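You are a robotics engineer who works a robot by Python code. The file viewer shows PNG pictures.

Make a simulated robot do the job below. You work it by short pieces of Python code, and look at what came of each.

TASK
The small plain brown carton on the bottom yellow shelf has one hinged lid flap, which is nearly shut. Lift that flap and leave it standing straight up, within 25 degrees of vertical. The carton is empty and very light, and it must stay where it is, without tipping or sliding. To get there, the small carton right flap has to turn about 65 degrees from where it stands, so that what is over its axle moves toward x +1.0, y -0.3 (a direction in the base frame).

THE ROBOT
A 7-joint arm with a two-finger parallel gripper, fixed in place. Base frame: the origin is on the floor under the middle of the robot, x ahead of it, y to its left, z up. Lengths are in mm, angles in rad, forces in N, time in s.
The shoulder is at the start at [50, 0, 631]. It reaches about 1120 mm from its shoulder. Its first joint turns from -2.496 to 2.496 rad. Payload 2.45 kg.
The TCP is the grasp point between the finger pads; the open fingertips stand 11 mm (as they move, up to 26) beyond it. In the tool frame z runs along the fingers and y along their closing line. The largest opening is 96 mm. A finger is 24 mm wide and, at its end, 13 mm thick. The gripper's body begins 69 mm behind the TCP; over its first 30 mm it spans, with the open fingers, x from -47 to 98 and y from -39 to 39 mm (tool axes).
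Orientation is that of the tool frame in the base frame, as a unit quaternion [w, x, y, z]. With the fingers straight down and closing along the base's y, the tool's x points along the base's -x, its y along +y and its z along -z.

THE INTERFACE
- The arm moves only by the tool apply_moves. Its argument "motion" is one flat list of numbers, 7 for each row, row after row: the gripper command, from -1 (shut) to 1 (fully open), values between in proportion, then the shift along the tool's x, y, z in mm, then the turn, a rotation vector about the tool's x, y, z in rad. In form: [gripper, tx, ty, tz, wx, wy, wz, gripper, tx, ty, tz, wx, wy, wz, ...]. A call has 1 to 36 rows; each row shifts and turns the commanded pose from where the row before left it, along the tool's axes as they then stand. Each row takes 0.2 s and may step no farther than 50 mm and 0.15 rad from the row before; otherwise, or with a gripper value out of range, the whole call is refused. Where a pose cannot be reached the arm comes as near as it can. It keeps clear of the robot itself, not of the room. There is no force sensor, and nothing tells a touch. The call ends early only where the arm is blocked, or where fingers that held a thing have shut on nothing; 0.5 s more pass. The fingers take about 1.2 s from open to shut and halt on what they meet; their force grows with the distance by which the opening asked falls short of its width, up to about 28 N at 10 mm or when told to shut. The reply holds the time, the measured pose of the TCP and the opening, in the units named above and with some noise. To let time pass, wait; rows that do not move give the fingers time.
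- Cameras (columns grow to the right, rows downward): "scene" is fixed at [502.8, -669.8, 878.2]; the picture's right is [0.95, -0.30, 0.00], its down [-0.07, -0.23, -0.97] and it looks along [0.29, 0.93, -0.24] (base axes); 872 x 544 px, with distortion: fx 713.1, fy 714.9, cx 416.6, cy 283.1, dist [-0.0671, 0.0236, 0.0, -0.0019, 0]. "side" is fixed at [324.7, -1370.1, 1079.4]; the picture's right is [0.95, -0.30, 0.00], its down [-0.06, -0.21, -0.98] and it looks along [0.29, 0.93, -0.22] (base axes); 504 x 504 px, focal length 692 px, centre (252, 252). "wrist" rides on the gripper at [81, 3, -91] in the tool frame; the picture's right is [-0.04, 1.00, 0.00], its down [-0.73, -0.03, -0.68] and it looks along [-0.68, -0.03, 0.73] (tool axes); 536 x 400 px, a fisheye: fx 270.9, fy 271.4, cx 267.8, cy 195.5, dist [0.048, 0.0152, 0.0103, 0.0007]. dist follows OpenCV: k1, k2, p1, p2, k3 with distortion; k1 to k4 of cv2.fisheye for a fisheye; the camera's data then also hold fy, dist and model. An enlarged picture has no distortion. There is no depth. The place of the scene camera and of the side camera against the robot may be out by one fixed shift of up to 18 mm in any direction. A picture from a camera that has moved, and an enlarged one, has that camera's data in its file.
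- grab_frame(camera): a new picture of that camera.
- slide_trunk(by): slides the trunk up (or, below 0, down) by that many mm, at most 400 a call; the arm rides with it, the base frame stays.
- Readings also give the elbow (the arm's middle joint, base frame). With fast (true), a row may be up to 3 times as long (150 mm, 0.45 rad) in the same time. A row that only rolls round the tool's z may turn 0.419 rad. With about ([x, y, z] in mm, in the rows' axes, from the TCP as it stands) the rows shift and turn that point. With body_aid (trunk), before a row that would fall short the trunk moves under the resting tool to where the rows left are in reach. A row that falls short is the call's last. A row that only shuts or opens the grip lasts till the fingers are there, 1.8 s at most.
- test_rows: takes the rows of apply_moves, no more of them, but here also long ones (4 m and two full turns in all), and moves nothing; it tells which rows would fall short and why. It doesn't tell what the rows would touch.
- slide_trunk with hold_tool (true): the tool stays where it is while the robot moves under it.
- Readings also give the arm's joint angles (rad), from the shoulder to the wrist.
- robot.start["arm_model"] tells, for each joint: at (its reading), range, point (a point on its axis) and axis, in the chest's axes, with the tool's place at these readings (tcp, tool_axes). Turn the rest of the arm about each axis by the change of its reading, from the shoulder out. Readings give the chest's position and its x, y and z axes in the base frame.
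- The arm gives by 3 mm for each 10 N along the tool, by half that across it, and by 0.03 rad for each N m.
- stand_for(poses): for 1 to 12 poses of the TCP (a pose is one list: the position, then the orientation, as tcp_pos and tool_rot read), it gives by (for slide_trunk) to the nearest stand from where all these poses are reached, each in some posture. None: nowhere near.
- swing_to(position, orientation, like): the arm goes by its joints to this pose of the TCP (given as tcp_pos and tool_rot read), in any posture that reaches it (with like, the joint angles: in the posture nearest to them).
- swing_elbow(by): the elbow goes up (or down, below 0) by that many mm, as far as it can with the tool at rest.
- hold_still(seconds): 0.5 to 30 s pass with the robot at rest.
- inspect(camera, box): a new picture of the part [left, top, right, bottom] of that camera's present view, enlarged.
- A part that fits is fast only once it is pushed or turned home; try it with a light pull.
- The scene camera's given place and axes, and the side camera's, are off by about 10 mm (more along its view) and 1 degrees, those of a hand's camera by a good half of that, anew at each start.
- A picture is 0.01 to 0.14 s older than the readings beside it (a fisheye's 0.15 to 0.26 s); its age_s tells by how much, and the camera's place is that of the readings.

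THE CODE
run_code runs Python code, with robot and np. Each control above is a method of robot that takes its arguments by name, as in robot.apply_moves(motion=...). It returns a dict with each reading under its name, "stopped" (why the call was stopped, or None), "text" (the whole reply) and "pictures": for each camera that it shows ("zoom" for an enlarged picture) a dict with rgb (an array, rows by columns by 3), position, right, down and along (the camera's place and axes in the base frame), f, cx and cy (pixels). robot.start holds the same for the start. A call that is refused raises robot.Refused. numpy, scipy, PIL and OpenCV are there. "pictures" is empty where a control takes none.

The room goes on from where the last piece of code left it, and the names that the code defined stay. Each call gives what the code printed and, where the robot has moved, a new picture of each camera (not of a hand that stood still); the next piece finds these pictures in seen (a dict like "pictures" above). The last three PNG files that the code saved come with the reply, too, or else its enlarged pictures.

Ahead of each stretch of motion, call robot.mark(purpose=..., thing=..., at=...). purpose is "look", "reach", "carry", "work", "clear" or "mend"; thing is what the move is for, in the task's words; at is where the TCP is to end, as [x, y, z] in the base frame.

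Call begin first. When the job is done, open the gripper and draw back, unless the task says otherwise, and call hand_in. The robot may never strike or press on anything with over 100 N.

Request:
begin()

```text
The code runs in /workdir/runs/start0.
t: 0.0
tcp_pos: [503.1, -209.3, 799.9]
tool_rot: [0.0, 0.0, 1.0, 0.0]
finger_gap: 96.0
joint angles: [0.117, 0.119, 0.251, 0.326, -0.471, 0.483, -0.243]
elbow: [288.8, -156.3, 1127.6]
trunk travel left (down, up): [-291.0, 349.0]
chest position: [-0.1, -0.9, 716.3]
chest axes: [[1.0, 0.0004, 0.0], [-0.0004, 1.0, 0.0], [0.0, 0.0, 1.0]]
at 0 s; pictures: scene, wrist, side
```

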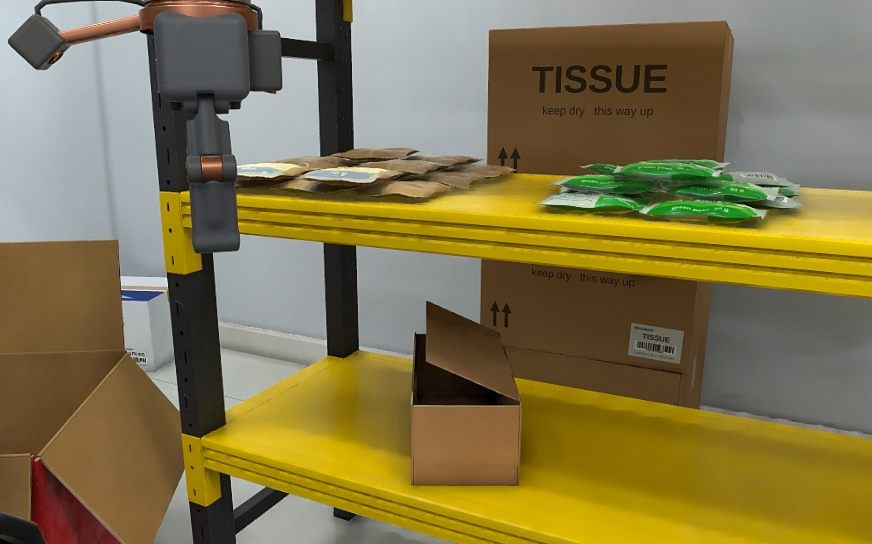

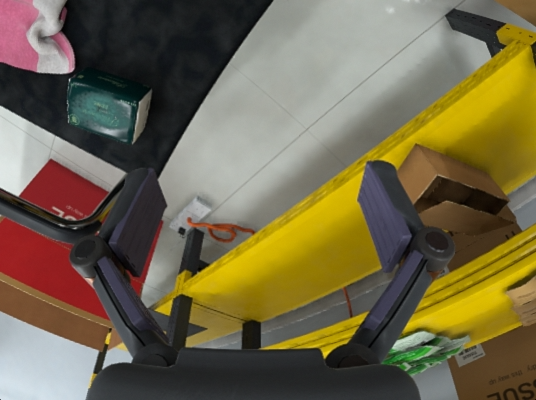

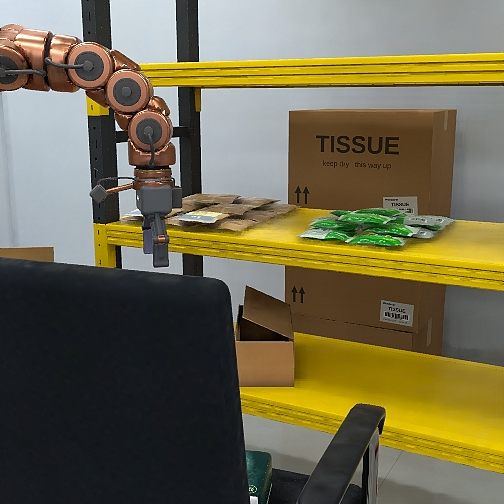

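```python
import json
from PIL import Image
s=robot.start
for k,v in s.items():
    if k!='pictures': print(k, v)
for k,p in s['pictures'].items():
    print(k,{a:(b if a!='rgb' else b.shape) for a,b in p.items()})
z1=robot.inspect(camera='scene',box=[370,285,570,500])
z2=robot.inspect(camera='side',box=[205,275,325,395])
z3=robot.inspect(camera='wrist',box=[386,125,536,275])
for z in (z1,z2,z3):
    print({a:(b if a!='rgb' else b.shape) for a,b in z['pictures']['zoom'].items()})
```

```text
stopped None
text t: 0.0
tcp_pos: [503.1, -209.3, 799.9]
tool_rot: [0.0, 0.0, 1.0, 0.0]
finger_gap: 96.0
joint angles: [0.117, 0.119, 0.251, 0.326, -0.471, 0.483, -0.243]
elbow: [288.8, -156.3, 1127.6]
trunk travel left (down, up): [-291.0, 349.0]
chest position: [-0.1, -0.9, 716.3]
chest axes: [[1.0, 0.0004, 0.0], [-0.0004, 1.0, 0.0], [0.0, 0.0, 1.0]]
t 0.0
tcp_pos [503.1, -209.3, 799.9]
tool_rot [0.0, 0.0, 1.0, 0.0]
finger_gap 96.0
joint angles [0.117, 0.119, 0.251, 0.326, -0.471, 0.483, -0.243]
elbow [288.8, -156.3, 1127.6]
trunk travel left (down, up) [-291.0, 349.0]
chest position [-0.1, -0.9, 716.3]
chest axes [[1.0, 0.0004, 0.0], [-0.0004, 1.0, 0.0], [0.0, 0.0, 1.0]]
arm_model {'at': [0.11641, 0.11781, 0.2508, 0.32707, -0.47141, 0.48346, -0.24225], 'range': [[-2.46091, 2.46091], [-0.41888, 0.64577], [-0.62832, 0.62832], [-0.29671, 0.64577], [-2.86234, 2.86234], [-0.68068, 0.68068], [-3.00197, 3.00197]], 'point': [[50.0, 0.0, -84.9], [74.3, -2.9, 137.1], [119.5, -25.5, 265.8], [290.3, -156.7, 412.3], [357.4, -173.4, 403.9], [504.1, -209.6, 295.1], [504.1, -209.6, 235.1]], 'axis': [[0.0, 0.0, -1.0], [0.3482, 2.9797, 0.0], [1.8637, -0.2178, -0.6923], [1.0683, 3.4064, 1.8043], [0.9637, -0.2383, -0.1206], [0.7204, 2.9122, 0.001], [-0.0006, 0.0005, -1.0]], 'slides': [False, False,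 False, False, False, False, False], 'tcp': [504.0, -209.5, 83.5], 'tool_axes': [[-1.0, 0.0002, 0.0006], [0.0002, 1.0, 0.0005], [-0.0006, 0.0005, -1.0]]}
scene {'position': array([ 502.8, -669.8,  878.2]), 'right': array([ 0.9533, -0.302 ,  0.    ]), 'down': array([-0.072 , -0.2272, -0.9712]), 'along': array([ 0.2933,  0.9258, -0.2383]), 'f': 713.1, 'cx': 416.6, 'cy': 283.1, 'fy': 714.9, 'dist': array([-0.0671,  0.0236,  0.    , -0.0019,  0.    ]), 'model': 'radial', 'age_s': 0.109, 'rgb': (544, 872, 3)}
wrist {'position': array([ 423.8, -205.5,  890.2]), 'right': array([4.090e-02, 9.992e-01, 2.000e-04]), 'down': array([ 0.7345, -0.0302,  0.678 ]), 'along': array([ 0.6774, -0.0275, -0.7351]), 'f': 270.9, 'cx': 267.8, 'cy': 195.5, 'fy': 271.4, 'dist': array([0.048 , 0.0152, 0.0103, 0.0007]), 'model': 'fisheye', 'age_s': 0.216, 'rgb': (400, 536, 3)}
side {'position': array([  324.7, -1370.1,  1079.4]), 'right': array([ 0.9542, -0.2992,  0.    ]), 'down': array([-0.0649, -0.2072, -0.9762]), 'along': array([ 0.292 ,  0.9314, -0.2171]), 'f': 692.4, 'cx': 252.0, 'cy': 252.0, 'age_s': 0.108, 'rgb': (504, 504, 3)}
{'position': array([ 502.8, -669.8,  878.2]), 'right': array([ 0.9533, -0.302 ,  0.    ]), 'down': array([-0.072 , -0.2272, -0.9712]), 'along': array([ 0.2933,  0.9258, -0.2383]), 'f': 1794.5, 'cx': 299.6, 'cy': -5.0, 'age_s': 0.109, 'rgb': (545, 872, 3)}
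{'position': array([  324.7, -1370.1,  1079.4]), 'right': array([ 0.9542, -0.2992,  0.    ]), 'down': array([-0.0649, -0.2072, -0.9762]), 'along': array([ 0.292 ,  0.9314, -0.2171]), 'f': 2907.9, 'cx': 197.4, 'cy': -96.6, 'age_s': 0.108, 'rgb': (504, 504, 3)}
{'position': array([ 423.8, -205.5,  890.2]), 'right': array([4.090e-02, 9.992e-01, 2.000e-04]), 'down': array([ 0.7345, -0.0302,  0.678 ]), 'along': array([ 0.6774, -0.0275, -0.7351]), 'f': 576.0, 'cx': -265.9, 'cy': 253.6, 'age_s': 0.216, 'rgb': (536, 536, 3)}
at 0 s; pictures: 002_zoom.png, 003_zoom.png, 004_zoom.png
```

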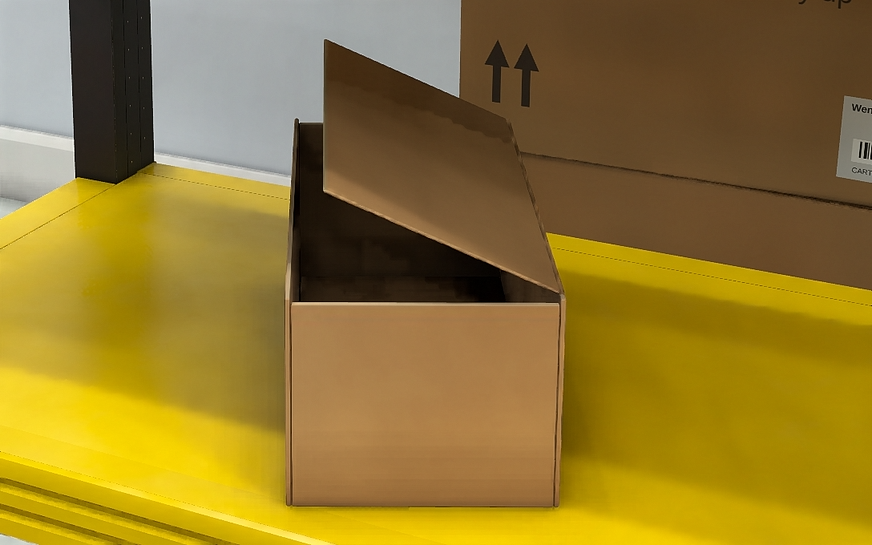

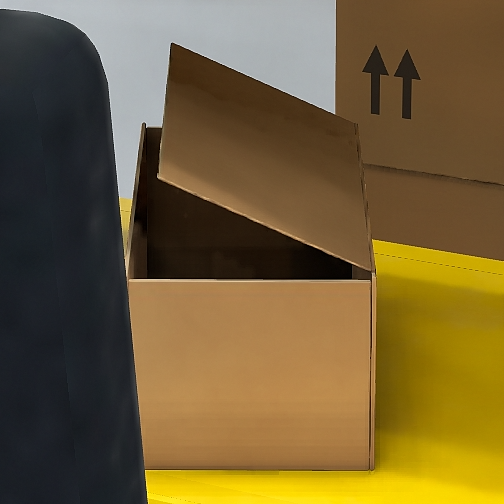

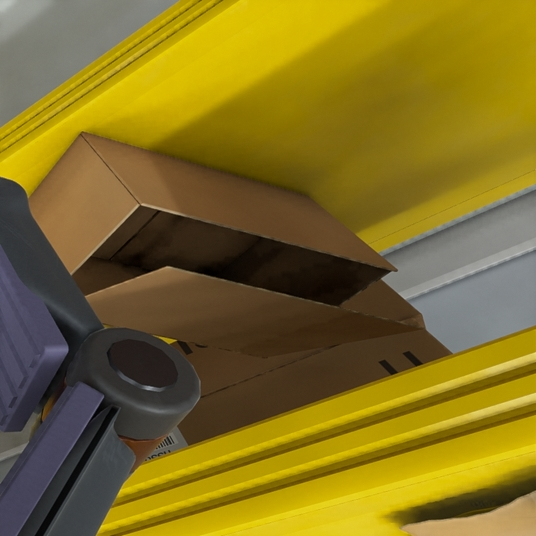

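```python
import cv2
from scipy.spatial.transform import Rotation as Rot
np.set_printoptions(precision=3,suppress=True,linewidth=160)
def ray(p,uv):
    u,v=uv
    fx=p['f'];fy=p.get('fy',fx)
    K=np.array([[fx,0,p['cx']],[0,fy,p['cy']],[0,0,1.]])
    pt=np.array([[[u,v]]],float)
    if p.get('model')=='fisheye': x,y=cv2.fisheye.undistortPoints(pt,K,np.array(p['dist'],float))[0,0]
    elif p.get('model')=='radial': x,y=cv2.undistortPoints(pt,K,np.array(p['dist'],float))[0,0]
    else: x,y=(u-p['cx'])/fx,(v-p['cy'])/fy
    d=x*np.array(p['right'])+y*np.array(p['down'])+np.array(p['along'])
    return np.array(p['position'],float),d/np.linalg.norm(d)
def proj(p,X):
    X=np.atleast_2d(np.array(X,float))-p['position']
    c=X@np.array([p['right'],p['down'],p['along']]).T
    fx=p['f'];fy=p.get('fy',fx)
    K=np.array([[fx,0,p['cx']],[0,fy,p['cy']],[0,0,1.]])
    if p.get('model')=='fisheye': return cv2.fisheye.projectPoints(c[:,None,:],np.zeros(3),np.zeros(3),K,np.array(p['dist'],float))[0][:,0]
    d=np.array(p['dist'],float) if p.get('model')=='radial' else np.zeros(5)
    return cv2.projectPoints(c,np.zeros(3),np.zeros(3),K,d)[0][:,0]
def tri(obs):
    A=np.zeros((3,3));b=np.zeros(3);rs=[ray(p,uv) for p,uv in obs]
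    for o,d in rs:
        M=np.eye(3)-np.outer(d,d);A+=M;b+=M@o
    X=np.linalg.solve(A,b)
    return X,[float(np.linalg.norm(np.cross(X-o,d)).round(1)) for o,d in rs]
def onz(p,uv,z):
    o,d=ray(p,uv);return o+d*(z-o[2])/d[2]
Z1,Z2,Z3=[z['pictures']['zoom'] for z in (z1,z2,z3)]
P0=s['pictures']
pts={'A':[(Z1,(324,191)),(Z2,(159,177)),(Z3,(168,266))],
'B':[(Z1,(325,40)),(Z2,(171,43)),(Z3,(424,327))],
'C':[(Z1,(288,302)),(Z2,(129,280)),(Z3,(141,205))],
'D':[(Z1,(288,505)),(Z3,(82,132))],
'E':[(Z1,(296,120)),(Z2,(143,124)),(Z3,(397,270))],
'F':[(Z1,(561,294)),(Z2,(373,272))],
'G':[(Z1,(511,124)),(Z2,(357,124)),(Z3,(268,357))],
'H':[(Z1,(559,507)),(Z2,(374,470))]}
for k,o in pts.items():
    print(k,*tri(o), tri([x for x in o if x[0] is not Z2]) if len(o)==3 else '')
print(proj(P0['scene'],[[503.1,-209.3-48,789],[503.1,-209.3+48,789]]),proj(P0['side'],[[503.1,-209.3-48,789],[503.1,-209.3+48,789]]))
z4=robot.inspect(camera='scene',box=[0,0,440,275])
z5=robot.inspect(camera='side',box=[70,140,210,280])
Image.fromarray(P0['wrist']['rgb']).resize((1340,1000),Image.LANCZOS).save('w0.png')
```

```text
A [766.009 128.881 567.809] [4.5, 8.4, 12.8] (array([762.678, 128.299, 565.196]), [8.6, 8.6])
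B [855.207 396.74  567.466] [5.6, 9.0, 14.5] (array([851.332, 394.127, 564.865]), [10.0, 10.0])
C [747.195 127.523 511.206] [4.6, 7.6, 11.8] (array([743.114, 126.223, 510.349]), [8.1, 8.1])
D [740.745 124.518 399.12 ] [9.4, 9.4] 
E [837.186 403.449 512.8  ] [5.7, 8.4, 14.1] (array([833.527, 401.812, 510.514]), [9.9, 9.9])
F [896.804 119.362 505.582] [1.9, 1.9] 
G [976.696 370.084 507.633] [4.7, 9.6, 14.3] (array([973.467, 368.743, 504.063]), [9.5, 9.5])
H [894.034 106.493 389.511] [1.5, 1.5] 
[[197.774 270.557]
 [195.533 241.308]] [[154.164 276.855]
 [145.188 263.966]]
at 0 s; pictures: w0.png
```

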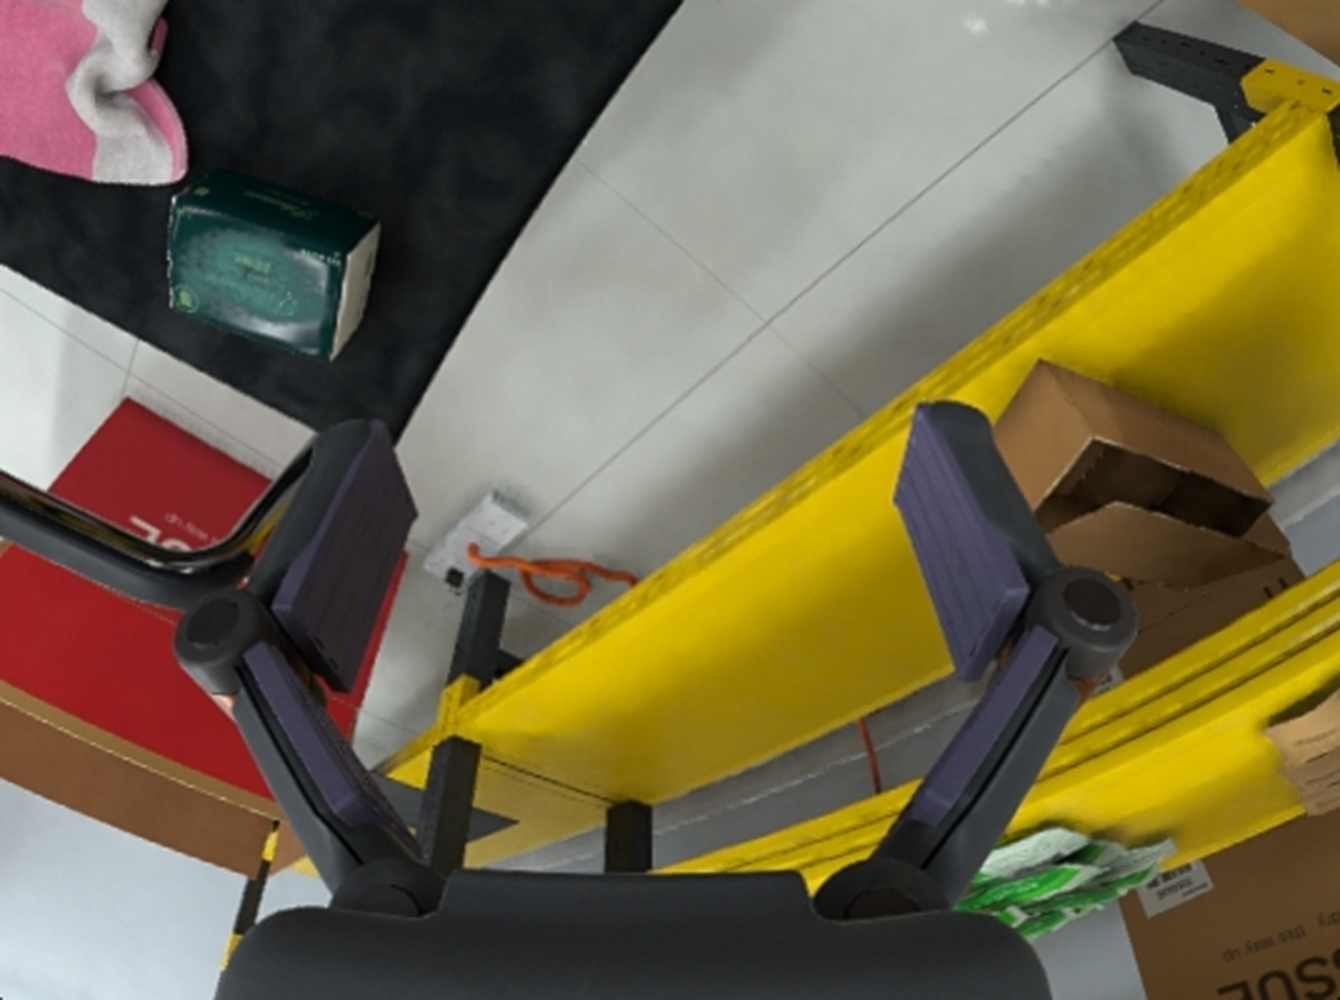

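```python
z4=robot.inspect(camera='scene',box=[0,0,440,275])
z5=robot.inspect(camera='side',box=[70,140,210,280])
z6=robot.inspect(camera='side',box=[224,224,504,504])
Z4,Z5,Z6=[z['pictures']['zoom'] for z in (z4,z5,z6)]
for Z in (Z4,Z5):
    print(Z['f'],Z['cx'],Z['cy'])
    print(proj(Z,[[503.1+dx,-209.3+dy,789] for dy in(-61,-48,48,61) for dx in (-12,12)]), proj(Z,[[423.8,-205.5,890.2]]))
```

```text
1378.3 825.7 560.5
[[357.111 548.793]
 [445.358 542.968]
 [357.682 538.961]
 [443.308 533.478]
 [361.031 481.35 ]
 [431.255 477.669]
 [361.393 475.122]
 [429.947 471.614]] [[ 90.063 180.084]]
2492.5 655.2 403.2
[[281.582 501.52 ]
 [333.812 497.521]
 [277.078 494.635]
 [328.787 490.72 ]
 [246.546 447.965]
 [294.713 444.594]
 [242.748 442.159]
 [290.471 438.852]] [[107.177 267.127]]
at 0 s; pictures: 007_zoom.png, 008_zoom.png, 009_zoom.png
```

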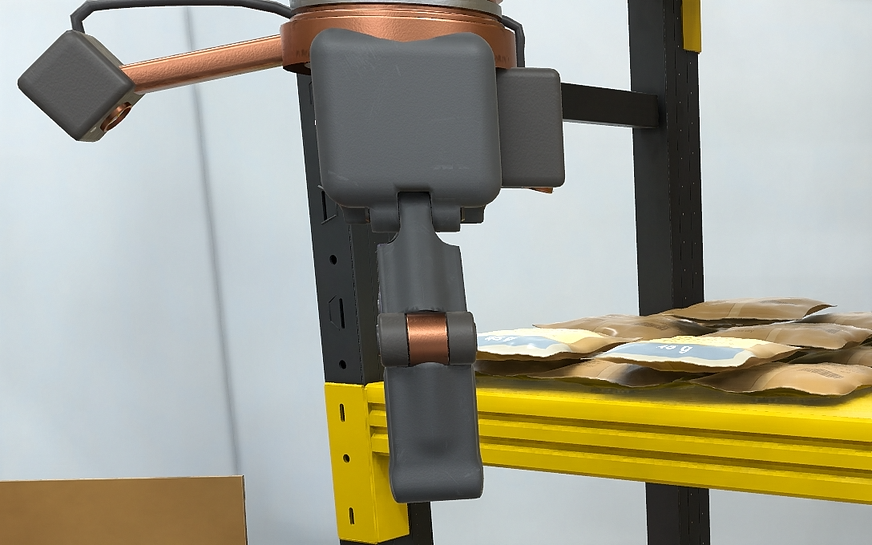

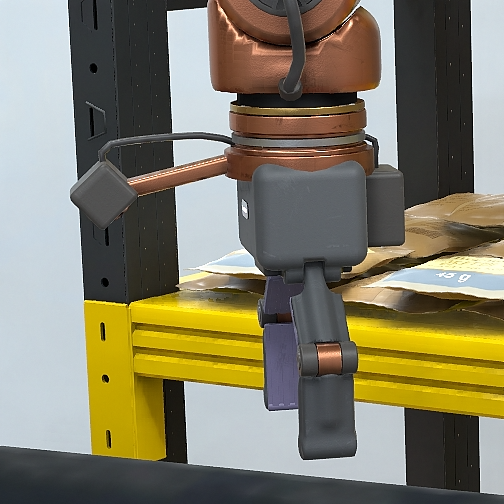

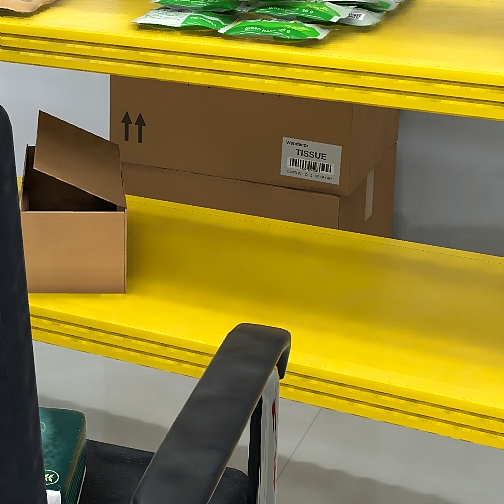

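```python
z7=robot.inspect(camera='wrist',box=[406,0,536,130])
z8=robot.inspect(camera='scene',box=[0,230,480,530])
z9=robot.inspect(camera='wrist',box=[336,200,536,400])
Z7,Z8,Z9=[z['pictures']['zoom'] for z in (z7,z8,z9)]
```

```text
at 0 s; pictures: 010_zoom.png, 011_zoom.png, 012_zoom.png
```

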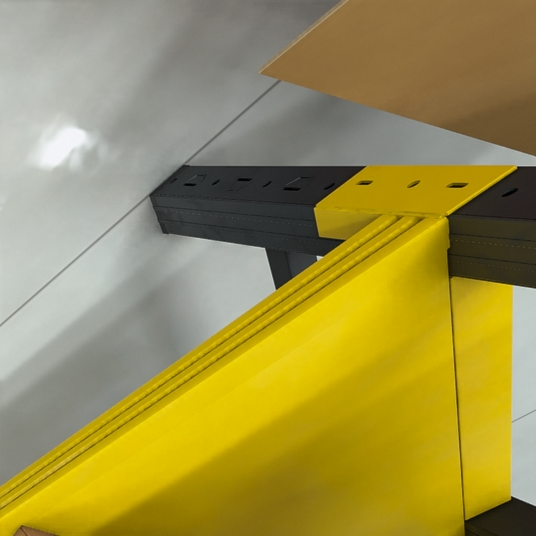

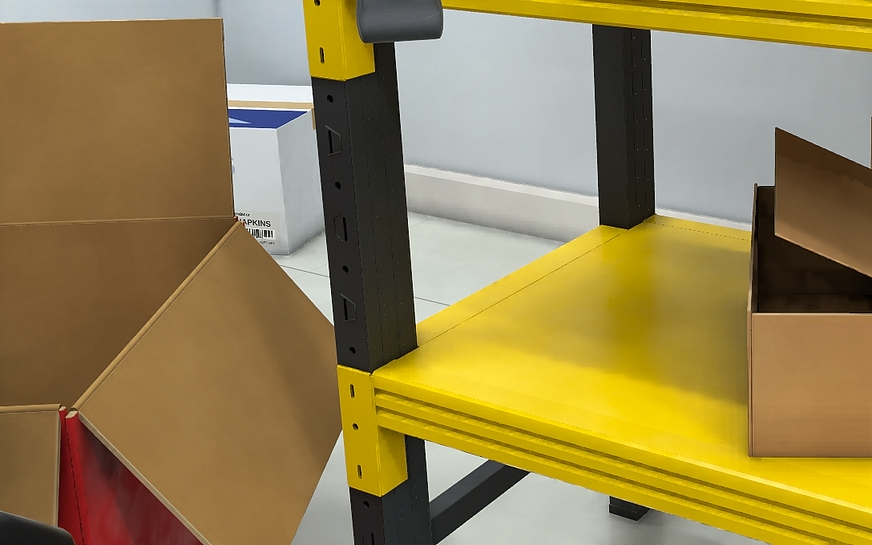

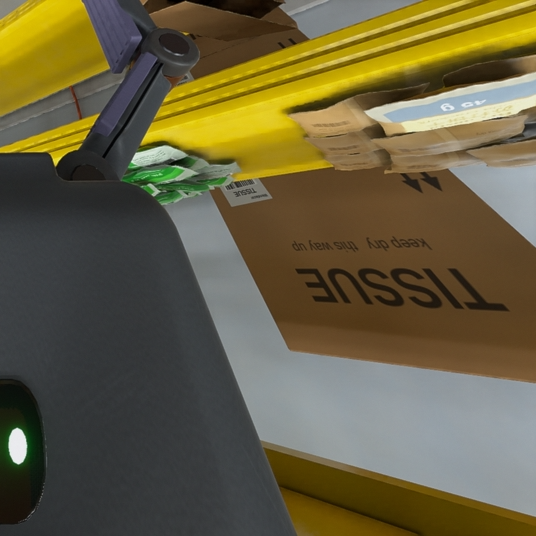

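```python
from scipy.optimize import least_squares
def adj(p,dp,dr):
    q=dict(p);R=Rot.from_rotvec(dr)
    q['position']=np.array(p['position'])+dp
    for k in('right','down','along'): q[k]=R.apply(p[k])
    return q
ez=np.array([0,0,1.])
def carton(b):
    F=np.array(b[:3]);yaw,W,L,H,wf,th,m=b[3:10]
    u=np.array([np.cos(yaw),np.sin(yaw),0]);v=np.array([-np.sin(yaw),np.cos(yaw),0])
    e=-np.cos(th)*u+np.sin(th)*ez
    return dict(F=F,G=F+L*v,C=F-W*u-2*ez,E=F-W*u+L*v-2*ez,D=F-W*u-H*ez,H=F-H*ez,A=F+wf*e+m*v,B=F+wf*e+(L-m)*v)
obs=[]
nm={id(Z1):0,id(Z2):1,id(Z3):2}
for k,o in pts.items():
    for p,uv in o: obs.append((nm[id(p)],p,k,uv,2.))
obs+=[(0,Z8,'tl',(337,365),2),(2,Z7,'tl',(516,166),2),(0,Z8,'tr',(372,373),2),(2,Z7,'tr',(446,216),2),
(0,Z8,'bl',(348,486),2),(2,Z7,'bl',(365,166),2),(0,Z8,'br',(381,496),2),(2,Z7,'br',(314,207),2),(2,Z7,'foot',(150,195),4),
(0,P0['scene'],'T',(726,21),2),(1,P0['side'],'T',(446,109),2),(2,Z9,'T',(289,350),2),
(0,Z4,'ul',(324,382),2),(1,Z5,'ul',(84,301),2),
(0,Z4,'f1',(438,500),4),(1,Z5,'f1',(328,458),3),(1,Z5,'f2',(267,411),4),(0,Z4,'lens',(117,117),14),(1,Z5,'lens',(123,217),10)]
def unpack(x):
    sh=x[:3];cams=[(sh+x[3:6],x[6:9]),(sh+x[9:12],x[12:15]),(x[15:18],x[18:21])]
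    P=carton(x[21:31])
    P['tl']=x[31:34];P['tr']=np.r_[x[34:36],x[33]];P['bl']=P['tl']-x[36]*ez;P['br']=P['tr']-x[36]*ez;P['foot']=np.r_[x[34:36],0]
    P['T']=x[37:40];P['ul']=np.r_[x[31:33],x[40]]
    P['f1']=np.array([503.1,-209.3-56,789]);P['f2']=np.array([492,-209.3+48,789]);P['lens']=np.array([423.8,-205.5,890.2])+x[15:18]
    return cams,P
def res(x):
    cams,P=unpack(x);r=[]
    for c,p,k,uv,sg in obs: r+=list((proj(adj(p,*cams[c]),P[k])[0]-uv)/sg)
    r+=list(x[:3]/9)+list(x[3:6]/6)+list(x[6:9]/.011)+list(x[9:12]/6)+list(x[12:15]/.011)+list(x[15:18]/3.5)+list(x[18:21]/.006)+[(x[30]-3)/2]
    return np.array(r)
x0=np.r_[np.zeros(21),880,85,503,-.31,140,290,112,135,.43,3, 500,400,390,520,380,110,1500,600,1100,790]
sol=least_squares(res,x0,x_scale='jac');x=sol.x
cams,P=unpack(x);print(sol.cost,cams);print(x[21:31]);
sd=np.sqrt(np.diag(np.linalg.inv(sol.jac.T@sol.jac)));print(sd[21:31])
for k in P:print(k,P[k])
print(res(x).round(1))
SC=adj(P0['scene'],*cams[0]);SD=adj(P0['side'],*cams[1]);WR=adj(P0['wrist'],*cams[2])
zs=P['D'][2]
print('lower front',[onz(SC,uv,zs) for uv in[(203,438),(400,497),(555,543)]])
zu=P['ul'][2]
print('upper front',[onz(SC,uv,zu) for uv in[(183,192),(500,219),(871,255)]])
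```

```text
31.30648660843258 [(array([ -9.782, -16.129,  -8.273]), array([-0.002,  0.006,  0.002])), (array([ -7.954,  -8.365, -12.428]), array([-0.002,  0.004,  0.002])), (array([-2.901,  2.09 ,  2.532]), array([-0.003, -0.002,  0.   ]))]
[879.378  94.346 494.474  -0.319 142.216 294.65  119.992 135.848   0.429   4.307]
[3.703 5.269 2.856 0.005 1.275 3.892 1.267 1.248 0.005 1.197]
F [879.378  94.346 494.474]
G [971.695 374.16  494.474]
C [744.322 138.904 492.474]
E [836.639 418.718 492.474]
D [744.322 138.904 374.482]
H [879.378  94.346 374.482]
A [763.428 137.136 551.022]
B [853.046 408.77  551.022]
tl [445.088 392.684 377.503]
tr [473.089 367.759 377.503]
bl [445.088 392.684 258.442]
br [473.089 367.759 258.442]
foot [473.089 367.759   0.   ]
T [1471.687  456.288 1023.865]
ul [445.088 392.684 752.981]
f1 [ 503.1 -265.3  789. ]
f2 [ 492.  -161.3  789. ]
lens [ 420.899 -203.41   892.732]
[ 0.  -0.5 -0.1  0.  -0.6 -0.5 -0.4  0.4  0.4 -0.1  0.3  0.3  0.  -1.1 -1.2 -1.5  0.7 -1.2  0.8  0.3  0.4 -0.1  0.4  1.3  0.8  0.7 -0.8 -0.3  1.4  1.2  1.3
  1.2 -1.8 -2.2 -0.1 -0.6 -0.3  0.2 -1.  -0.4 -0.3  0.2 -0.2 -0.1 -0.2  0.2 -0.7 -0.2 -0.1  0.2 -0.   0.6  0.5  0.2  0.1  0.2  0.4  0.2 -0.6  0.2  2.8  0.5
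 -2.9  0.5  1.1 -0.  -0.1  0.7 -0.  -0.7 -0.3 -0.5 -0.4  0.2  0.4  0.3  0.6  1.9 -0.1  0.8 -0.8 -1.1 -0.9 -0.4 -1.   0.  -0.2  0.5  0.2 -0.1  0.3 -0.7 -0.2
  0.4  0.2 -0.8  0.6  0.7 -0.6 -0.4  0.   0.7]
lower front [array([477.127, 372.602, 374.482]), array([720.03 , 115.736, 374.482]), array([864.043, -39.712, 374.482])]
upper front [array([478.512, 378.82 , 752.981]), array([800.689,  -0.149, 752.981]), array([1014.267, -267.06 ,  752.981])]
at 0 s; pictures: none, as the robot has not moved
```

```python
am=s['arm_model'];lo,hi=np.array(am['range']).T
def Rx(a):return Rot.from_rotvec([a,0,0]).as_matrix()
def Ry(a):return Rot.from_rotvec([0,a,0]).as_matrix()
def Rz(a):return Rot.from_rotvec([0,0,a]).as_matrix()
def fk(q,par,chest=(0,0,0)):
    z0,d,d5,d7=par
    p=np.array(chest)+[50,0,z0];R=Rz(-q[0]);J=[]
    for ax,a,n in((Ry,q[1],3),(Rx,q[2],2),(Ry,q[3],4)):
        for i in range(n):
            J.append(p);R=R@ax(a);p=p+R[:,2]*d
    J.append(p);R=R@Rz(q[4]);p=p+R[:,2]*d5
    for i in range(3):
        J.append(p);R=R@Ry(q[5]);p=p+R[:,2]*(d if i<2 else 60)
    J.append(p);R=R@Rz(q[6]);p=p+R[:,2]*d7
    return p,R,np.array(J)
def rr(par):
    p,R,J=fk(am['at'],par)
    return np.r_[(J[[2,4,8,9,12,13]]-np.array(am['point'])[1:]).ravel(),p-am['tcp']]
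so=least_squares(rr,[0,70,40,151]);par=so.x;print(par,abs(so.fun).max());print(fk(am['at'],par)[1])
def line2(p1,a,b,p2,c,d):
    o,d1=ray(p1,a);_,d2=ray(p1,b);n=np.cross(d1,d2);out=[]
    for uv in(c,d):
        o2,e=ray(p2,uv);out.append(o2+e*((o-o2)@n)/(e@n))
    return out
print('big carton flap edge',line2(adj(Z8,*cams[0]),(338,470),(297,545),adj(Z7,*cams[2]),(260,72),(536,152)))
print('upper beam bottom',line2(SC,(240,236),(871,298),adj(Z9,*cams[2]),(180,85),(430,0)))
print('upper beam top',line2(SC,(240,196),(871,252),adj(Z9,*cams[2]),(150,133),(535,13)))
print('lower beam top',line2(SC,(203,438),(555,543),adj(Z7,*cams[2]),(446,216),(0,522)))
print('armrest', onz(SD,(370,407),650),onz(SD,(370,407),600),tri([(SD,(370,408)),(WR,(80,238))]))
print('tissue pack',tri([(SD,(270,455)),(WR,(152,88))]))
z10=robot.inspect(camera='scene',box=[472,150,872,400])
```

```text
[  0.076  69.699  61.859 151.594] 0.058671855078233914
[[-1.     0.    -0.001]
 [ 0.     1.     0.   ]
 [ 0.001  0.    -1.   ]]
big carton flap edge [array([379.414, 271.144, 235.601]), array([444.204, 640.12 , 171.983])]
upper beam bottom [array([812.297,  76.05 , 693.171]), array([633.27 , 268.212, 690.316])]
upper beam top [array([890.013,  37.835, 737.941]), array([575.601, 195.676, 761.566])]
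lower beam top [array([472.442, 363.652, 381.114]), array([751.477, 124.169, 353.588])]
armrest [ 731.207 -586.148  650.   ] [ 780.906 -491.14   600.   ] (array([ 747.537, -557.902,  635.488]), [2.4, 2.4])
tissue pack (array([ 602.537, -409.952,  485.308]), [45.6, 45.6])
at 0 s; pictures: 013_zoom.png
```

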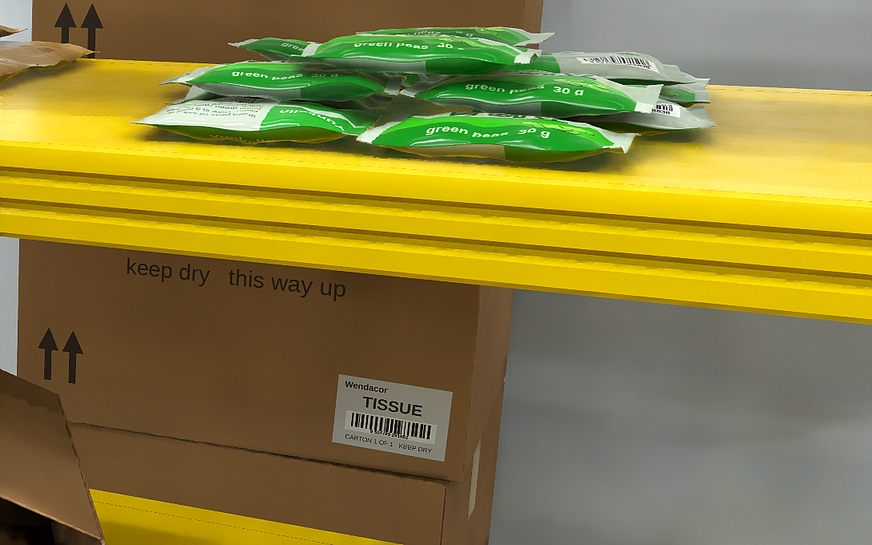

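```python
from scipy.interpolate import CubicSpline
F=P['F'].copy();yaw=x[24];U=np.array([np.cos(yaw),np.sin(yaw),0]);V=np.array([-np.sin(yaw),np.cos(yaw),0])
def q2R(q):return Rot.from_quat([q[1],q[2],q[3],q[0]]).as_matrix()
def R2q(R):
    q=Rot.from_matrix(R).as_quat();return [q[3],q[0],q[1],q[2]]
def ori(head,pitch,roll=90):  # pitch up positive; roll 0 = camera below
    return Rz(np.radians(head))@Ry(np.radians(90-pitch))@Rz(np.radians(roll))
ctool=np.array([-10,11,24.])
def cpose(u,v,z,head,pitch):
    R=ori(head,pitch);return F+u*U+v*V+z*ez-R@ctool,R
def arc(th,r=118,v=135,head=10):
    return cpose(-r*np.cos(np.radians(th)),v,r*np.sin(np.radians(th)),head,np.interp(th,[22,90],[-10,8]))
def rows(p,R,poses,g):
    out=[]
    for i,(p2,R2) in enumerate(poses):
        out+=[float(g[i] if hasattr(g,'__len__') else g)]+list(map(float,R.T@(p2-p)))+list(map(float,Rot.from_matrix(R.T@R2).as_rotvec()))
        p,R=p2,R2
    return out
N=np.array([.729,.685,0]);T=np.array([.685,-.729,0]);S0=np.array([473,368,0.])
def boxd(Q,o,a,b,l,h):
    c=np.c_[(Q-o)@a,(Q-o)@b,Q[:,2]];return np.linalg.norm(np.maximum(0,np.maximum(np.array(l)-c,c-np.array(h))),axis=1)
def clear(q,chest):
    p,R,J=fk(q,par,chest)
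    hp=np.array([[0,0,12,17],[0,0,-20,26],[0,0,-50,32],[0,0,-95,50],[0,0,-130,45],[92,3,-101,26]],float)
    Q=np.r_[J,p+hp[:,:3]@R.T];rad=np.r_[[60]*9,[48]*5,hp[:,3]]
    F0=F*[1,1,0]
    return dict(up=(boxd(Q,S0,N,T,[-10,-45,688],[500,1500,800])-rad).min(),low=(boxd(Q,S0,N,T,[-10,-45,300],[500,1500,380])-rad).min(),
      post=(boxd(Q,S0,N,T,[-5,-45,0],[85,0,2000])-rad).min(),box=(boxd(Q,F0,U,V,[-143,0,370],[0,295,494])-rad).min(),flap=(boxd(Q,F0,U,V,[-124,0,370],[0,295,551])-rad).min(),
      chair=(boxd(Q,np.zeros(3),np.array([1.,0,0]),np.array([0,1.,0]),[150,-900,0],[800,-260,660])-rad).min())
def ik(q,p,R,chest,it=30):
    q=np.array(q,float);W=np.array([1,1/3,1/2,1/4,1,1/3,1])
    for _ in range(it):
        p0,R0,_J=fk(q,par,chest);e=np.r_[(p-p0)/400,Rot.from_matrix(R@R0.T).as_rotvec()]
        if np.linalg.norm(e)<1e-4:break
        Jm=[]
        for i in range(7):
            dq=np.zeros(7);dq[i]=1e-5*W[i];p1,R1,_J=fk(q+dq,par,chest);Jm.append(np.r_[(p1-p0)/400,Rot.from_matrix(R1@R0.T).as_rotvec()]/1e-5)
        Jm=np.array(Jm).T;st=Jm.T@np.linalg.solve(Jm@Jm.T+1e-3*np.eye(6),e);st*=min(1,.3/np.linalg.norm(st))
        q=np.clip(q+W*st,lo,hi)
    return q,np.linalg.norm(e)
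p0=np.array(s['tcp_pos']);R0=q2R(s['tool_rot'])
ppre,Rpre=cpose(-170,128,48,10,-10);print(ppre)
def way(n=20):
    B=[p0,np.array([530,-90,740.]),ppre-[130,45,-25],ppre];out=[]
    for i in range(1,n+1):
        t=i/n;t=.5*t+.5*(3*t*t-2*t**3)
        p=(1-t)**3*B[0]+3*(1-t)**2*t*B[1]+3*(1-t)*t*t*B[2]+t**3*B[3]
        out.append((p,ori(10*t,-90+80*t,90*t)))
    return out
Wy=way();Ar=[arc(t) for t in np.linspace(21,91,8)]
for dz in(0,-150):
    q=np.array(s['joint angles']);ch=np.array(s['chest position'])+[0,0,dz];print('dz',dz)
    for p,R in Wy+Ar:
        q,e=ik(q,p,R,ch);print(p.round(),q.round(2),round(e,3),{k:int(v) for k,v in clear(q,ch).items()})
print(robot.test_rows(motion=rows(p0,R0,Wy+Ar,-1))['text'])
print(robot.stand_for(poses=[list(map(float,list(p)+R2q(R))) for p,R in [Wy[-1],Ar[0],Ar[4],Ar[-1]]])['text'])
```

```text
[731.148 274.577 535.809]
dz 0
[ 506. -199.  794.] [ 0.12  0.11  0.25  0.35 -0.48  0.46 -0.16] 0.0 {'up': 318, 'low': 519, 'post': 468, 'box': 486, 'flap': 461, 'chair': 120}
[ 509. -184.  787.] [ 0.12  0.09  0.26  0.37 -0.49  0.42 -0.07] 0.0 {'up': 307, 'low': 505, 'post': 471, 'box': 470, 'flap': 445, 'chair': 120}
[ 513. -165.  777.] [ 0.12  0.08  0.25  0.4  -0.5   0.38  0.04] 0.0 {'up': 293, 'low': 487, 'post': 474, 'box': 450, 'flap': 425, 'chair': 124}
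[ 518. -143.  765.] [ 0.12  0.07  0.25  0.44 -0.51  0.33  0.17] 0.0 {'up': 276, 'low': 465, 'post': 458, 'box': 426, 'flap': 401, 'chair': 133}
[ 525. -116.  751.] [ 0.12  0.06  0.23  0.47 -0.52  0.27  0.32] 0.0 {'up': 256, 'low': 439, 'post': 430, 'box': 397, 'flap': 372, 'chair': 147}
[533. -85. 734.] [ 0.11  0.06  0.2   0.51 -0.52  0.2   0.49] 0.0 {'up': 233, 'low': 409, 'post': 393, 'box': 364, 'flap': 340, 'chair': 169}
[542. -51. 716.] [ 0.09  0.06  0.15  0.54 -0.51  0.13  0.67] 0.0 {'up': 205, 'low': 377, 'post': 352, 'box': 328, 'flap': 304, 'chair': 195}
[553. -15. 696.] [ 0.04  0.07  0.08  0.57 -0.47  0.05  0.85] 0.0 {'up': 172, 'low': 342, 'post': 309, 'box': 290, 'flap': 267, 'chair': 219}
[565.  23. 676.] [-0.03  0.09 -0.01  0.59 -0.35 -0.03  1.01] 0.0 {'up': 138, 'low': 307, 'post': 265, 'box': 252, 'flap': 230, 'chair': 223}
[578.  61. 655.] [-0.12  0.11 -0.08  0.61 -0.19 -0.1   1.12] 0.0 {'up': 108, 'low': 273, 'post': 221, 'box': 215, 'flap': 194, 'chair': 223}
[593.  98. 634.] [-0.22  0.14 -0.12  0.61 -0.01 -0.17  1.2 ] 0.0 {'up': 80, 'low': 241, 'post': 179, 'box': 181, 'flap': 163, 'chair': 223}
[609. 133. 615.] [-0.3   0.18 -0.14  0.61  0.15 -0.22  1.26] 0.0 {'up': 60, 'low': 214, 'post': 141, 'box': 152, 'flap': 137, 'chair': 223}
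[625. 165. 597.] [-0.37  0.21 -0.14  0.6   0.28 -0.26  1.31] 0.0 {'up': 38, 'low': 193, 'post': 110, 'box': 130, 'flap': 119, 'chair': 223}
[642. 193. 581.] [-0.41  0.25 -0.13  0.58  0.36 -0.3   1.35] 0.0 {'up': 28, 'low': 178, 'post': 89, 'box': 114, 'flap': 108, 'chair': 223}
[659. 217. 568.] [-0.44  0.28 -0.12  0.56  0.42 -0.34  1.4 ] 0.0 {'up': 32, 'low': 165, 'post': 80, 'box': 100, 'flap': 97, 'chair': 223}
[676. 237. 557.] [-0.46  0.31 -0.11  0.54  0.45 -0.37  1.45] 0.0 {'up': 39, 'low': 155, 'post': 77, 'box': 86, 'flap': 86, 'chair': 223}
[692. 252. 549.] [-0.47  0.34 -0.1   0.52  0.46 -0.39  1.49] 0.0 {'up': 47, 'low': 147, 'post': 77, 'box': 72, 'flap': 76, 'chair': 223}
[707. 263. 542.] [-0.47  0.36 -0.1   0.5   0.46 -0.41  1.53] 0.0 {'up': 58, 'low': 137, 'post': 79, 'box': 60, 'flap': 65, 'chair': 223}
[720. 270. 538.] [-0.46  0.38 -0.09  0.48  0.46 -0.42  1.57] 0.0 {'up': 66, 'low': 128, 'post': 83, 'box': 50, 'flap': 54, 'chair': 223}
[731. 275. 536.] [-0.46  0.4  -0.09  0.47  0.45 -0.43  1.6 ] 0.0 {'up': 65, 'low': 122, 'post': 87, 'box': 42, 'flap': 45, 'chair': 223}
[790. 262. 530.] [-0.36  0.43 -0.08  0.41  0.37 -0.38  1.53] 0.0 {'up': 46, 'low': 116, 'post': 109, 'box': 15, 'flap': -14, 'chair': 223}
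[799. 260. 548.] [-0.35  0.42 -0.09  0.4   0.35 -0.39  1.53] 0.0 {'up': 44, 'low': 130, 'post': 113, 'box': 30, 'flap': -17, 'chair': 223}
[811. 256. 563.] [-0.33  0.42 -0.09  0.4   0.34 -0.4   1.53] 0.0 {'up': 40, 'low': 141, 'post': 119, 'box': 43, 'flap': -9, 'chair': 223}
[825. 251. 576.] [-0.31  0.43 -0.09  0.38  0.32 -0.4   1.52] 0.0 {'up': 37, 'low': 150, 'post': 126, 'box': 45, 'flap': 0, 'chair': 223}
[842. 246. 587.] [-0.29  0.44 -0.08  0.37  0.29 -0.41  1.51] 0.0 {'up': 34, 'low': 156, 'post': 135, 'box': 45, 'flap': 3, 'chair': 223}
[860. 240. 594.] [-0.26  0.45 -0.08  0.34  0.26 -0.4   1.5 ] 0.0 {'up': 31, 'low': 154, 'post': 145, 'box': 44, 'flap': -5, 'chair': 223}
[880. 234. 598.] [-0.24  0.47 -0.08  0.31  0.23 -0.4   1.49] 0.0 {'up': 31, 'low': 149, 'post': 156, 'box': 44, 'flap': -12, 'chair': 223}
[900. 228. 598.] [-0.22  0.5  -0.07  0.28  0.2  -0.39  1.48] 0.0 {'up': 35, 'low': 140, 'post': 167, 'box': 35, 'flap': -15, 'chair': 223}
dz -150
[ 506. -199.  794.] [ 0.07  0.12  0.18  0.2  -0.35  0.63 -0.3 ] 0.0 {'up': 318, 'low': 519, 'post': 456, 'box': 486, 'flap': 461, 'chair': 120}
[ 509. -184.  787.] [ 0.06  0.1   0.19  0.23 -0.35  0.59 -0.19] 0.0 {'up': 307, 'low': 505, 'post': 464, 'box': 470, 'flap': 445, 'chair': 120}
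[ 513. -165.  777.] [ 0.04  0.08  0.2   0.27 -0.35  0.55 -0.07] 0.0 {'up': 293, 'low': 487, 'post': 468, 'box': 450, 'flap': 425, 'chair': 124}
[ 518. -143.  765.] [ 0.03  0.06  0.2   0.31 -0.35  0.5   0.06] 0.0 {'up': 276, 'low': 465, 'post': 457, 'box': 426, 'flap': 401, 'chair': 133}
[ 525. -116.  751.] [ 0.02  0.04  0.19  0.36 -0.35  0.44  0.2 ] 0.0 {'up': 256, 'low': 439, 'post': 430, 'box': 397, 'flap': 372, 'chair': 147}
[533. -85. 734.] [ 0.01  0.02  0.18  0.4  -0.35  0.37  0.35] 0.0 {'up': 233, 'low': 409, 'post': 393, 'box': 364, 'flap': 340, 'chair': 169}
[542. -51. 716.] [-0.01  0.01  0.16  0.44 -0.34  0.3   0.51] 0.0 {'up': 205, 'low': 377, 'post': 352, 'box': 328, 'flap': 304, 'chair': 195}
[553. -15. 696.] [-0.04  0.01  0.13  0.48 -0.32  0.23  0.68] 0.0 {'up': 172, 'low': 342, 'post': 309, 'box': 290, 'flap': 267, 'chair': 217}
[565.  23. 676.] [-0.08  0.01  0.08  0.51 -0.29  0.15  0.86] 0.0 {'up': 138, 'low': 307, 'post': 265, 'box': 252, 'flap': 230, 'chair': 217}
[578.  61. 655.] [-0.14  0.02  0.01  0.54 -0.23  0.08  1.03] 0.0 {'up': 108, 'low': 273, 'post': 221, 'box': 215, 'flap': 194, 'chair': 217}
[593.  98. 634.] [-0.2   0.04 -0.06  0.56 -0.13  0.    1.18] 0.0 {'up': 80, 'low': 241, 'post': 179, 'box': 181, 'flap': 163, 'chair': 217}
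[609. 133. 615.] [-0.27  0.07 -0.13  0.57 -0.01 -0.06  1.31] 0.0 {'up': 60, 'low': 214, 'post': 141, 'box': 152, 'flap': 137, 'chair': 217}
[625. 165. 597.] [-0.33  0.09 -0.18  0.57  0.14 -0.11  1.41] 0.0 {'up': 38, 'low': 193, 'post': 110, 'box': 130, 'flap': 119, 'chair': 217}
[642. 193. 581.] [-0.38  0.13 -0.21  0.57  0.27 -0.16  1.47] 0.0 {'up': 28, 'low': 178, 'post': 89, 'box': 114, 'flap': 108, 'chair': 217}
[659. 217. 568.] [-0.4   0.16 -0.23  0.56  0.39 -0.2   1.52] 0.0 {'up': 32, 'low': 165, 'post': 80, 'box': 100, 'flap': 97, 'chair': 217}
[676. 237. 557.] [-0.42  0.19 -0.24  0.55  0.47 -0.23  1.55] 0.0 {'up': 39, 'low': 155, 'post': 77, 'box': 86, 'flap': 86, 'chair': 217}
[692. 252. 549.] [-0.42  0.22 -0.23  0.53  0.52 -0.27  1.59] 0.0 {'up': 47, 'low': 147, 'post': 77, 'box': 72, 'flap': 76, 'chair': 217}
[707. 263. 542.] [-0.42  0.24 -0.23  0.52  0.55 -0.29  1.62] 0.0 {'up': 58, 'low': 137, 'post': 79, 'box': 60, 'flap': 65, 'chair': 217}
[720. 270. 538.] [-0.41  0.26 -0.23  0.51  0.56 -0.31  1.65] 0.0 {'up': 67, 'low': 128, 'post': 83, 'box': 50, 'flap': 54, 'chair': 217}
[731. 275. 536.] [-0.39  0.27 -0.22  0.5   0.56 -0.33  1.68] 0.0 {'up': 73, 'low': 122, 'post': 86, 'box': 42, 'flap': 45, 'chair': 217}
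[790. 262. 530.] [-0.28  0.31 -0.21  0.44  0.49 -0.3   1.6 ] 0.0 {'up': 58, 'low': 116, 'post': 108, 'box': 15, 'flap': -14, 'chair': 216}
[799. 260. 548.] [-0.26  0.3  -0.21  0.43  0.48 -0.31  1.6 ] 0.0 {'up': 51, 'low': 130, 'post': 111, 'box': 30, 'flap': -17, 'chair': 216}
[811. 256. 563.] [-0.24  0.31 -0.21  0.42  0.47 -0.31  1.59] 0.0 {'up': 46, 'low': 141, 'post': 117, 'box': 43, 'flap': -9, 'chair': 215}
[825. 251. 576.] [-0.21  0.31 -0.21  0.41  0.45 -0.32  1.58] 0.0 {'up': 42, 'low': 150, 'post': 124, 'box': 45, 'flap': 0, 'chair': 215}
[842. 246. 587.] [-0.19  0.32 -0.21  0.39  0.43 -0.33  1.56] 0.0 {'up': 40, 'low': 156, 'post': 133, 'box': 45, 'flap': 3, 'chair': 214}
[860. 240. 594.] [-0.16  0.34 -0.2   0.37  0.41 -0.33  1.54] 0.0 {'up': 41, 'low': 154, 'post': 141, 'box': 44, 'flap': -5, 'chair': 212}
[880. 234. 598.] [-0.13  0.36 -0.2   0.35  0.38 -0.33  1.52] 0.0 {'up': 41, 'low': 149, 'post': 151, 'box': 44, 'flap': -12, 'chair': 210}
[900. 228. 598.] [-0.1   0.38 -0.19  0.32  0.34 -0.33  1.5 ] 0.0 {'up': 45, 'low': 140, 'post': 163, 'box': 35, 'flap': -15, 'chair': 208}
every row is in reach
by: 0.0
at 0 s; pictures: scene, wrist, side
```

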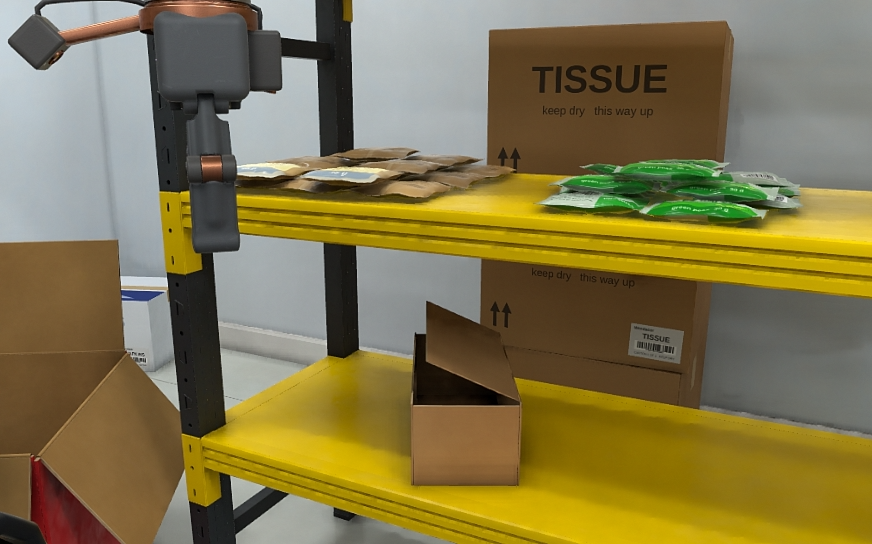

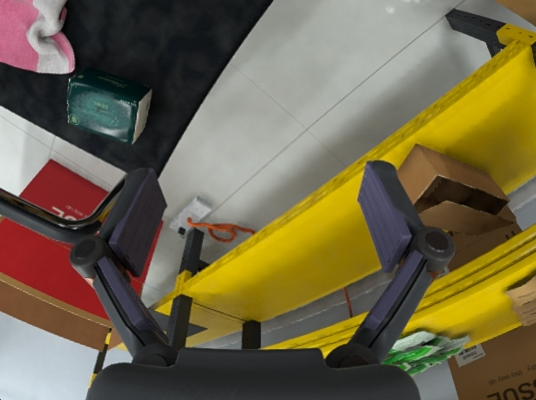

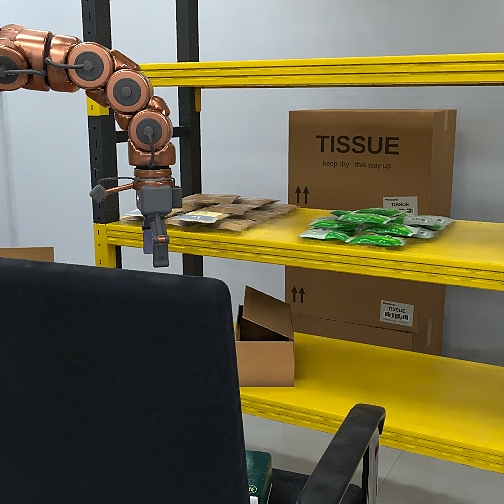

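```python
def arc(th,r=118,v=125,head=10):
    return cpose(-r*np.cos(np.radians(th)),v,r*np.sin(np.radians(th)),head,np.interp(th,[22,75,90],[-8,10,12]))
ppre,Rpre=cpose(-165,115,46,10,-8);print(ppre)
def way(n=22):
    B=[p0,np.array([540,-90,710.]),ppre-[120,70,-5],ppre];out=[]
    for i in range(1,n+1):
        t=i/n;t=.4*t+.6*(3*t*t-2*t**3)
        p=(1-t)**3*B[0]+3*(1-t)**2*t*B[1]+3*(1-t)*t*t*B[2]+t**3*B[3]
        out.append((p,ori(10*t,-90+82*t,90*t**1.6)))
    return out
Wy=way();Ar=[arc(t) for t in np.linspace(21,91,8)]
q=np.array(s['joint angles']);ch=np.array(s['chest position'])
for p,R in Wy+Ar:
    q,e=ik(q,p,R,ch);print(p.round(),q.round(2),round(e,3),{k:int(v) for k,v in clear(q,ch).items()})
m=np.array(rows(p0,R0,Wy,-1)).reshape(-1,7);print(np.linalg.norm(m[:,1:4],axis=1).max(),np.linalg.norm(m[:,4:],axis=1).max())
print(robot.test_rows(motion=rows(p0,R0,Wy+Ar,-1))['text'])
```

```text
[732.067 260.708 532.921]
[ 506. -201.  794.] [ 0.11  0.11  0.26  0.35 -0.48  0.46 -0.21] 0.0 {'up': 319, 'low': 519, 'post': 467, 'box': 488, 'flap': 463, 'chair': 118}
[ 509. -190.  786.] [ 0.11  0.1   0.26  0.37 -0.5   0.43 -0.17] 0.0 {'up': 310, 'low': 506, 'post': 469, 'box': 474, 'flap': 449, 'chair': 116}
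[ 513. -176.  775.] [ 0.12  0.09  0.26  0.39 -0.51  0.39 -0.11] 0.0 {'up': 298, 'low': 490, 'post': 472, 'box': 456, 'flap': 431, 'chair': 116}
[ 519. -158.  763.] [ 0.12  0.08  0.27  0.42 -0.53  0.35 -0.03] 0.0 {'up': 284, 'low': 469, 'post': 473, 'box': 434, 'flap': 410, 'chair': 119}
[ 525. -136.  748.] [ 0.12  0.07  0.26  0.45 -0.56  0.3   0.07] 0.0 {'up': 267, 'low': 446, 'post': 452, 'box': 408, 'flap': 385, 'chair': 128}
[ 532. -112.  732.] [ 0.12  0.07  0.24  0.49 -0.58  0.24  0.19] 0.0 {'up': 248, 'low': 418, 'post': 428, 'box': 379, 'flap': 356, 'chair': 143}
[541. -84. 714.] [ 0.12  0.07  0.21  0.52 -0.61  0.17  0.34] 0.0 {'up': 227, 'low': 389, 'post': 402, 'box': 347, 'flap': 324, 'chair': 163}
[551. -54. 694.] [ 0.1   0.08  0.15  0.55 -0.61  0.1   0.51] 0.0 {'up': 201, 'low': 357, 'post': 373, 'box': 312, 'flap': 290, 'chair': 185}
[562. -22. 675.] [ 0.07  0.09  0.06  0.58 -0.56  0.01  0.69] 0.0 {'up': 172, 'low': 323, 'post': 337, 'box': 275, 'flap': 255, 'chair': 203}
[574.  11. 654.] [ 0.01  0.11 -0.03  0.6  -0.42 -0.07  0.82] 0.0 {'up': 144, 'low': 290, 'post': 298, 'box': 239, 'flap': 220, 'chair': 223}
[586.  44. 635.] [-0.07  0.13 -0.1   0.61 -0.24 -0.14  0.9 ] 0.0 {'up': 118, 'low': 257, 'post': 257, 'box': 203, 'flap': 186, 'chair': 223}
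[600.  77. 616.] [-0.16  0.16 -0.13  0.61 -0.06 -0.2   0.96] 0.0 {'up': 96, 'low': 227, 'post': 218, 'box': 169, 'flap': 155, 'chair': 223}
[615. 109. 598.] [-0.24  0.19 -0.14  0.61  0.1  -0.25  1.01] 0.0 {'up': 76, 'low': 201, 'post': 180, 'box': 139, 'flap': 128, 'chair': 223}
[630. 138. 582.] [-0.3   0.22 -0.12  0.6   0.21 -0.29  1.06] 0.0 {'up': 59, 'low': 180, 'post': 148, 'box': 115, 'flap': 107, 'chair': 223}
[645. 165. 569.] [-0.35  0.26 -0.1   0.59  0.29 -0.33  1.12] 0.0 {'up': 50, 'low': 165, 'post': 122, 'box': 98, 'flap': 95, 'chair': 223}
[660. 188. 558.] [-0.4   0.29 -0.08  0.57  0.33 -0.37  1.18] 0.0 {'up': 50, 'low': 155, 'post': 105, 'box': 86, 'flap': 87, 'chair': 223}
[675. 209. 549.] [-0.43  0.32 -0.06  0.55  0.35 -0.4   1.25] 0.0 {'up': 56, 'low': 147, 'post': 97, 'box': 74, 'flap': 78, 'chair': 223}
[689. 225. 542.] [-0.45  0.34 -0.05  0.53  0.36 -0.42  1.33] 0.0 {'up': 61, 'low': 141, 'post': 94, 'box': 64, 'flap': 70, 'chair': 223}
[703. 239. 538.] [-0.47  0.36 -0.03  0.52  0.36 -0.44  1.4 ] 0.0 {'up': 67, 'low': 132, 'post': 93, 'box': 55, 'flap': 61, 'chair': 223}
[714. 249. 535.] [-0.48  0.38 -0.02  0.5   0.35 -0.45  1.46] 0.0 {'up': 74, 'low': 124, 'post': 94, 'box': 47, 'flap': 53, 'chair': 223}
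[724. 256. 533.] [-0.48  0.39 -0.02  0.48  0.34 -0.46  1.52] 0.0 {'up': 73, 'low': 119, 'post': 96, 'box': 41, 'flap': 46, 'chair': 223}
[732. 261. 533.] [-0.49  0.4  -0.01  0.47  0.34 -0.46  1.57] 0.0 {'up': 70, 'low': 116, 'post': 98, 'box': 36, 'flap': 40, 'chair': 223}
[787. 253. 529.] [-0.41  0.43 -0.01  0.41  0.27 -0.41  1.52] 0.0 {'up': 57, 'low': 112, 'post': 119, 'box': 13, 'flap': -14, 'chair': 223}
[796. 250. 546.] [-0.4   0.43 -0.01  0.41  0.26 -0.43  1.52] 0.0 {'up': 56, 'low': 124, 'post': 123, 'box': 28, 'flap': -17, 'chair': 223}
[808. 247. 562.] [-0.39  0.43 -0.01  0.4   0.25 -0.44  1.52] 0.0 {'up': 54, 'low': 134, 'post': 128, 'box': 38, 'flap': -11, 'chair': 223}
[823. 242. 574.] [-0.36  0.44 -0.01  0.39  0.23 -0.45  1.52] 0.0 {'up': 52, 'low': 139, 'post': 135, 'box': 37, 'flap': -3, 'chair': 223}
[840. 237. 585.] [-0.34  0.45 -0.01  0.37  0.2  -0.45  1.51] 0.0 {'up': 50, 'low': 137, 'post': 143, 'box': 34, 'flap': -2, 'chair': 223}
[859. 231. 592.] [-0.32  0.47 -0.01  0.34  0.18 -0.45  1.51] 0.0 {'up': 51, 'low': 131, 'post': 152, 'box': 33, 'flap': -16, 'chair': 223}
[878. 225. 596.] [-0.3   0.49 -0.01  0.31  0.15 -0.44  1.51] 0.0 {'up': 47, 'low': 128, 'post': 161, 'box': 31, 'flap': -23, 'chair': 223}
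[898. 219. 597.] [-0.28  0.51 -0.01  0.27  0.13 -0.42  1.51] 0.0 {'up': 45, 'low': 124, 'post': 171, 'box': 23, 'flap': -24, 'chair': 223}
40.906196209525596 0.1325448799301749
every row is in reach
at 0 s; pictures: scene, wrist, side
```

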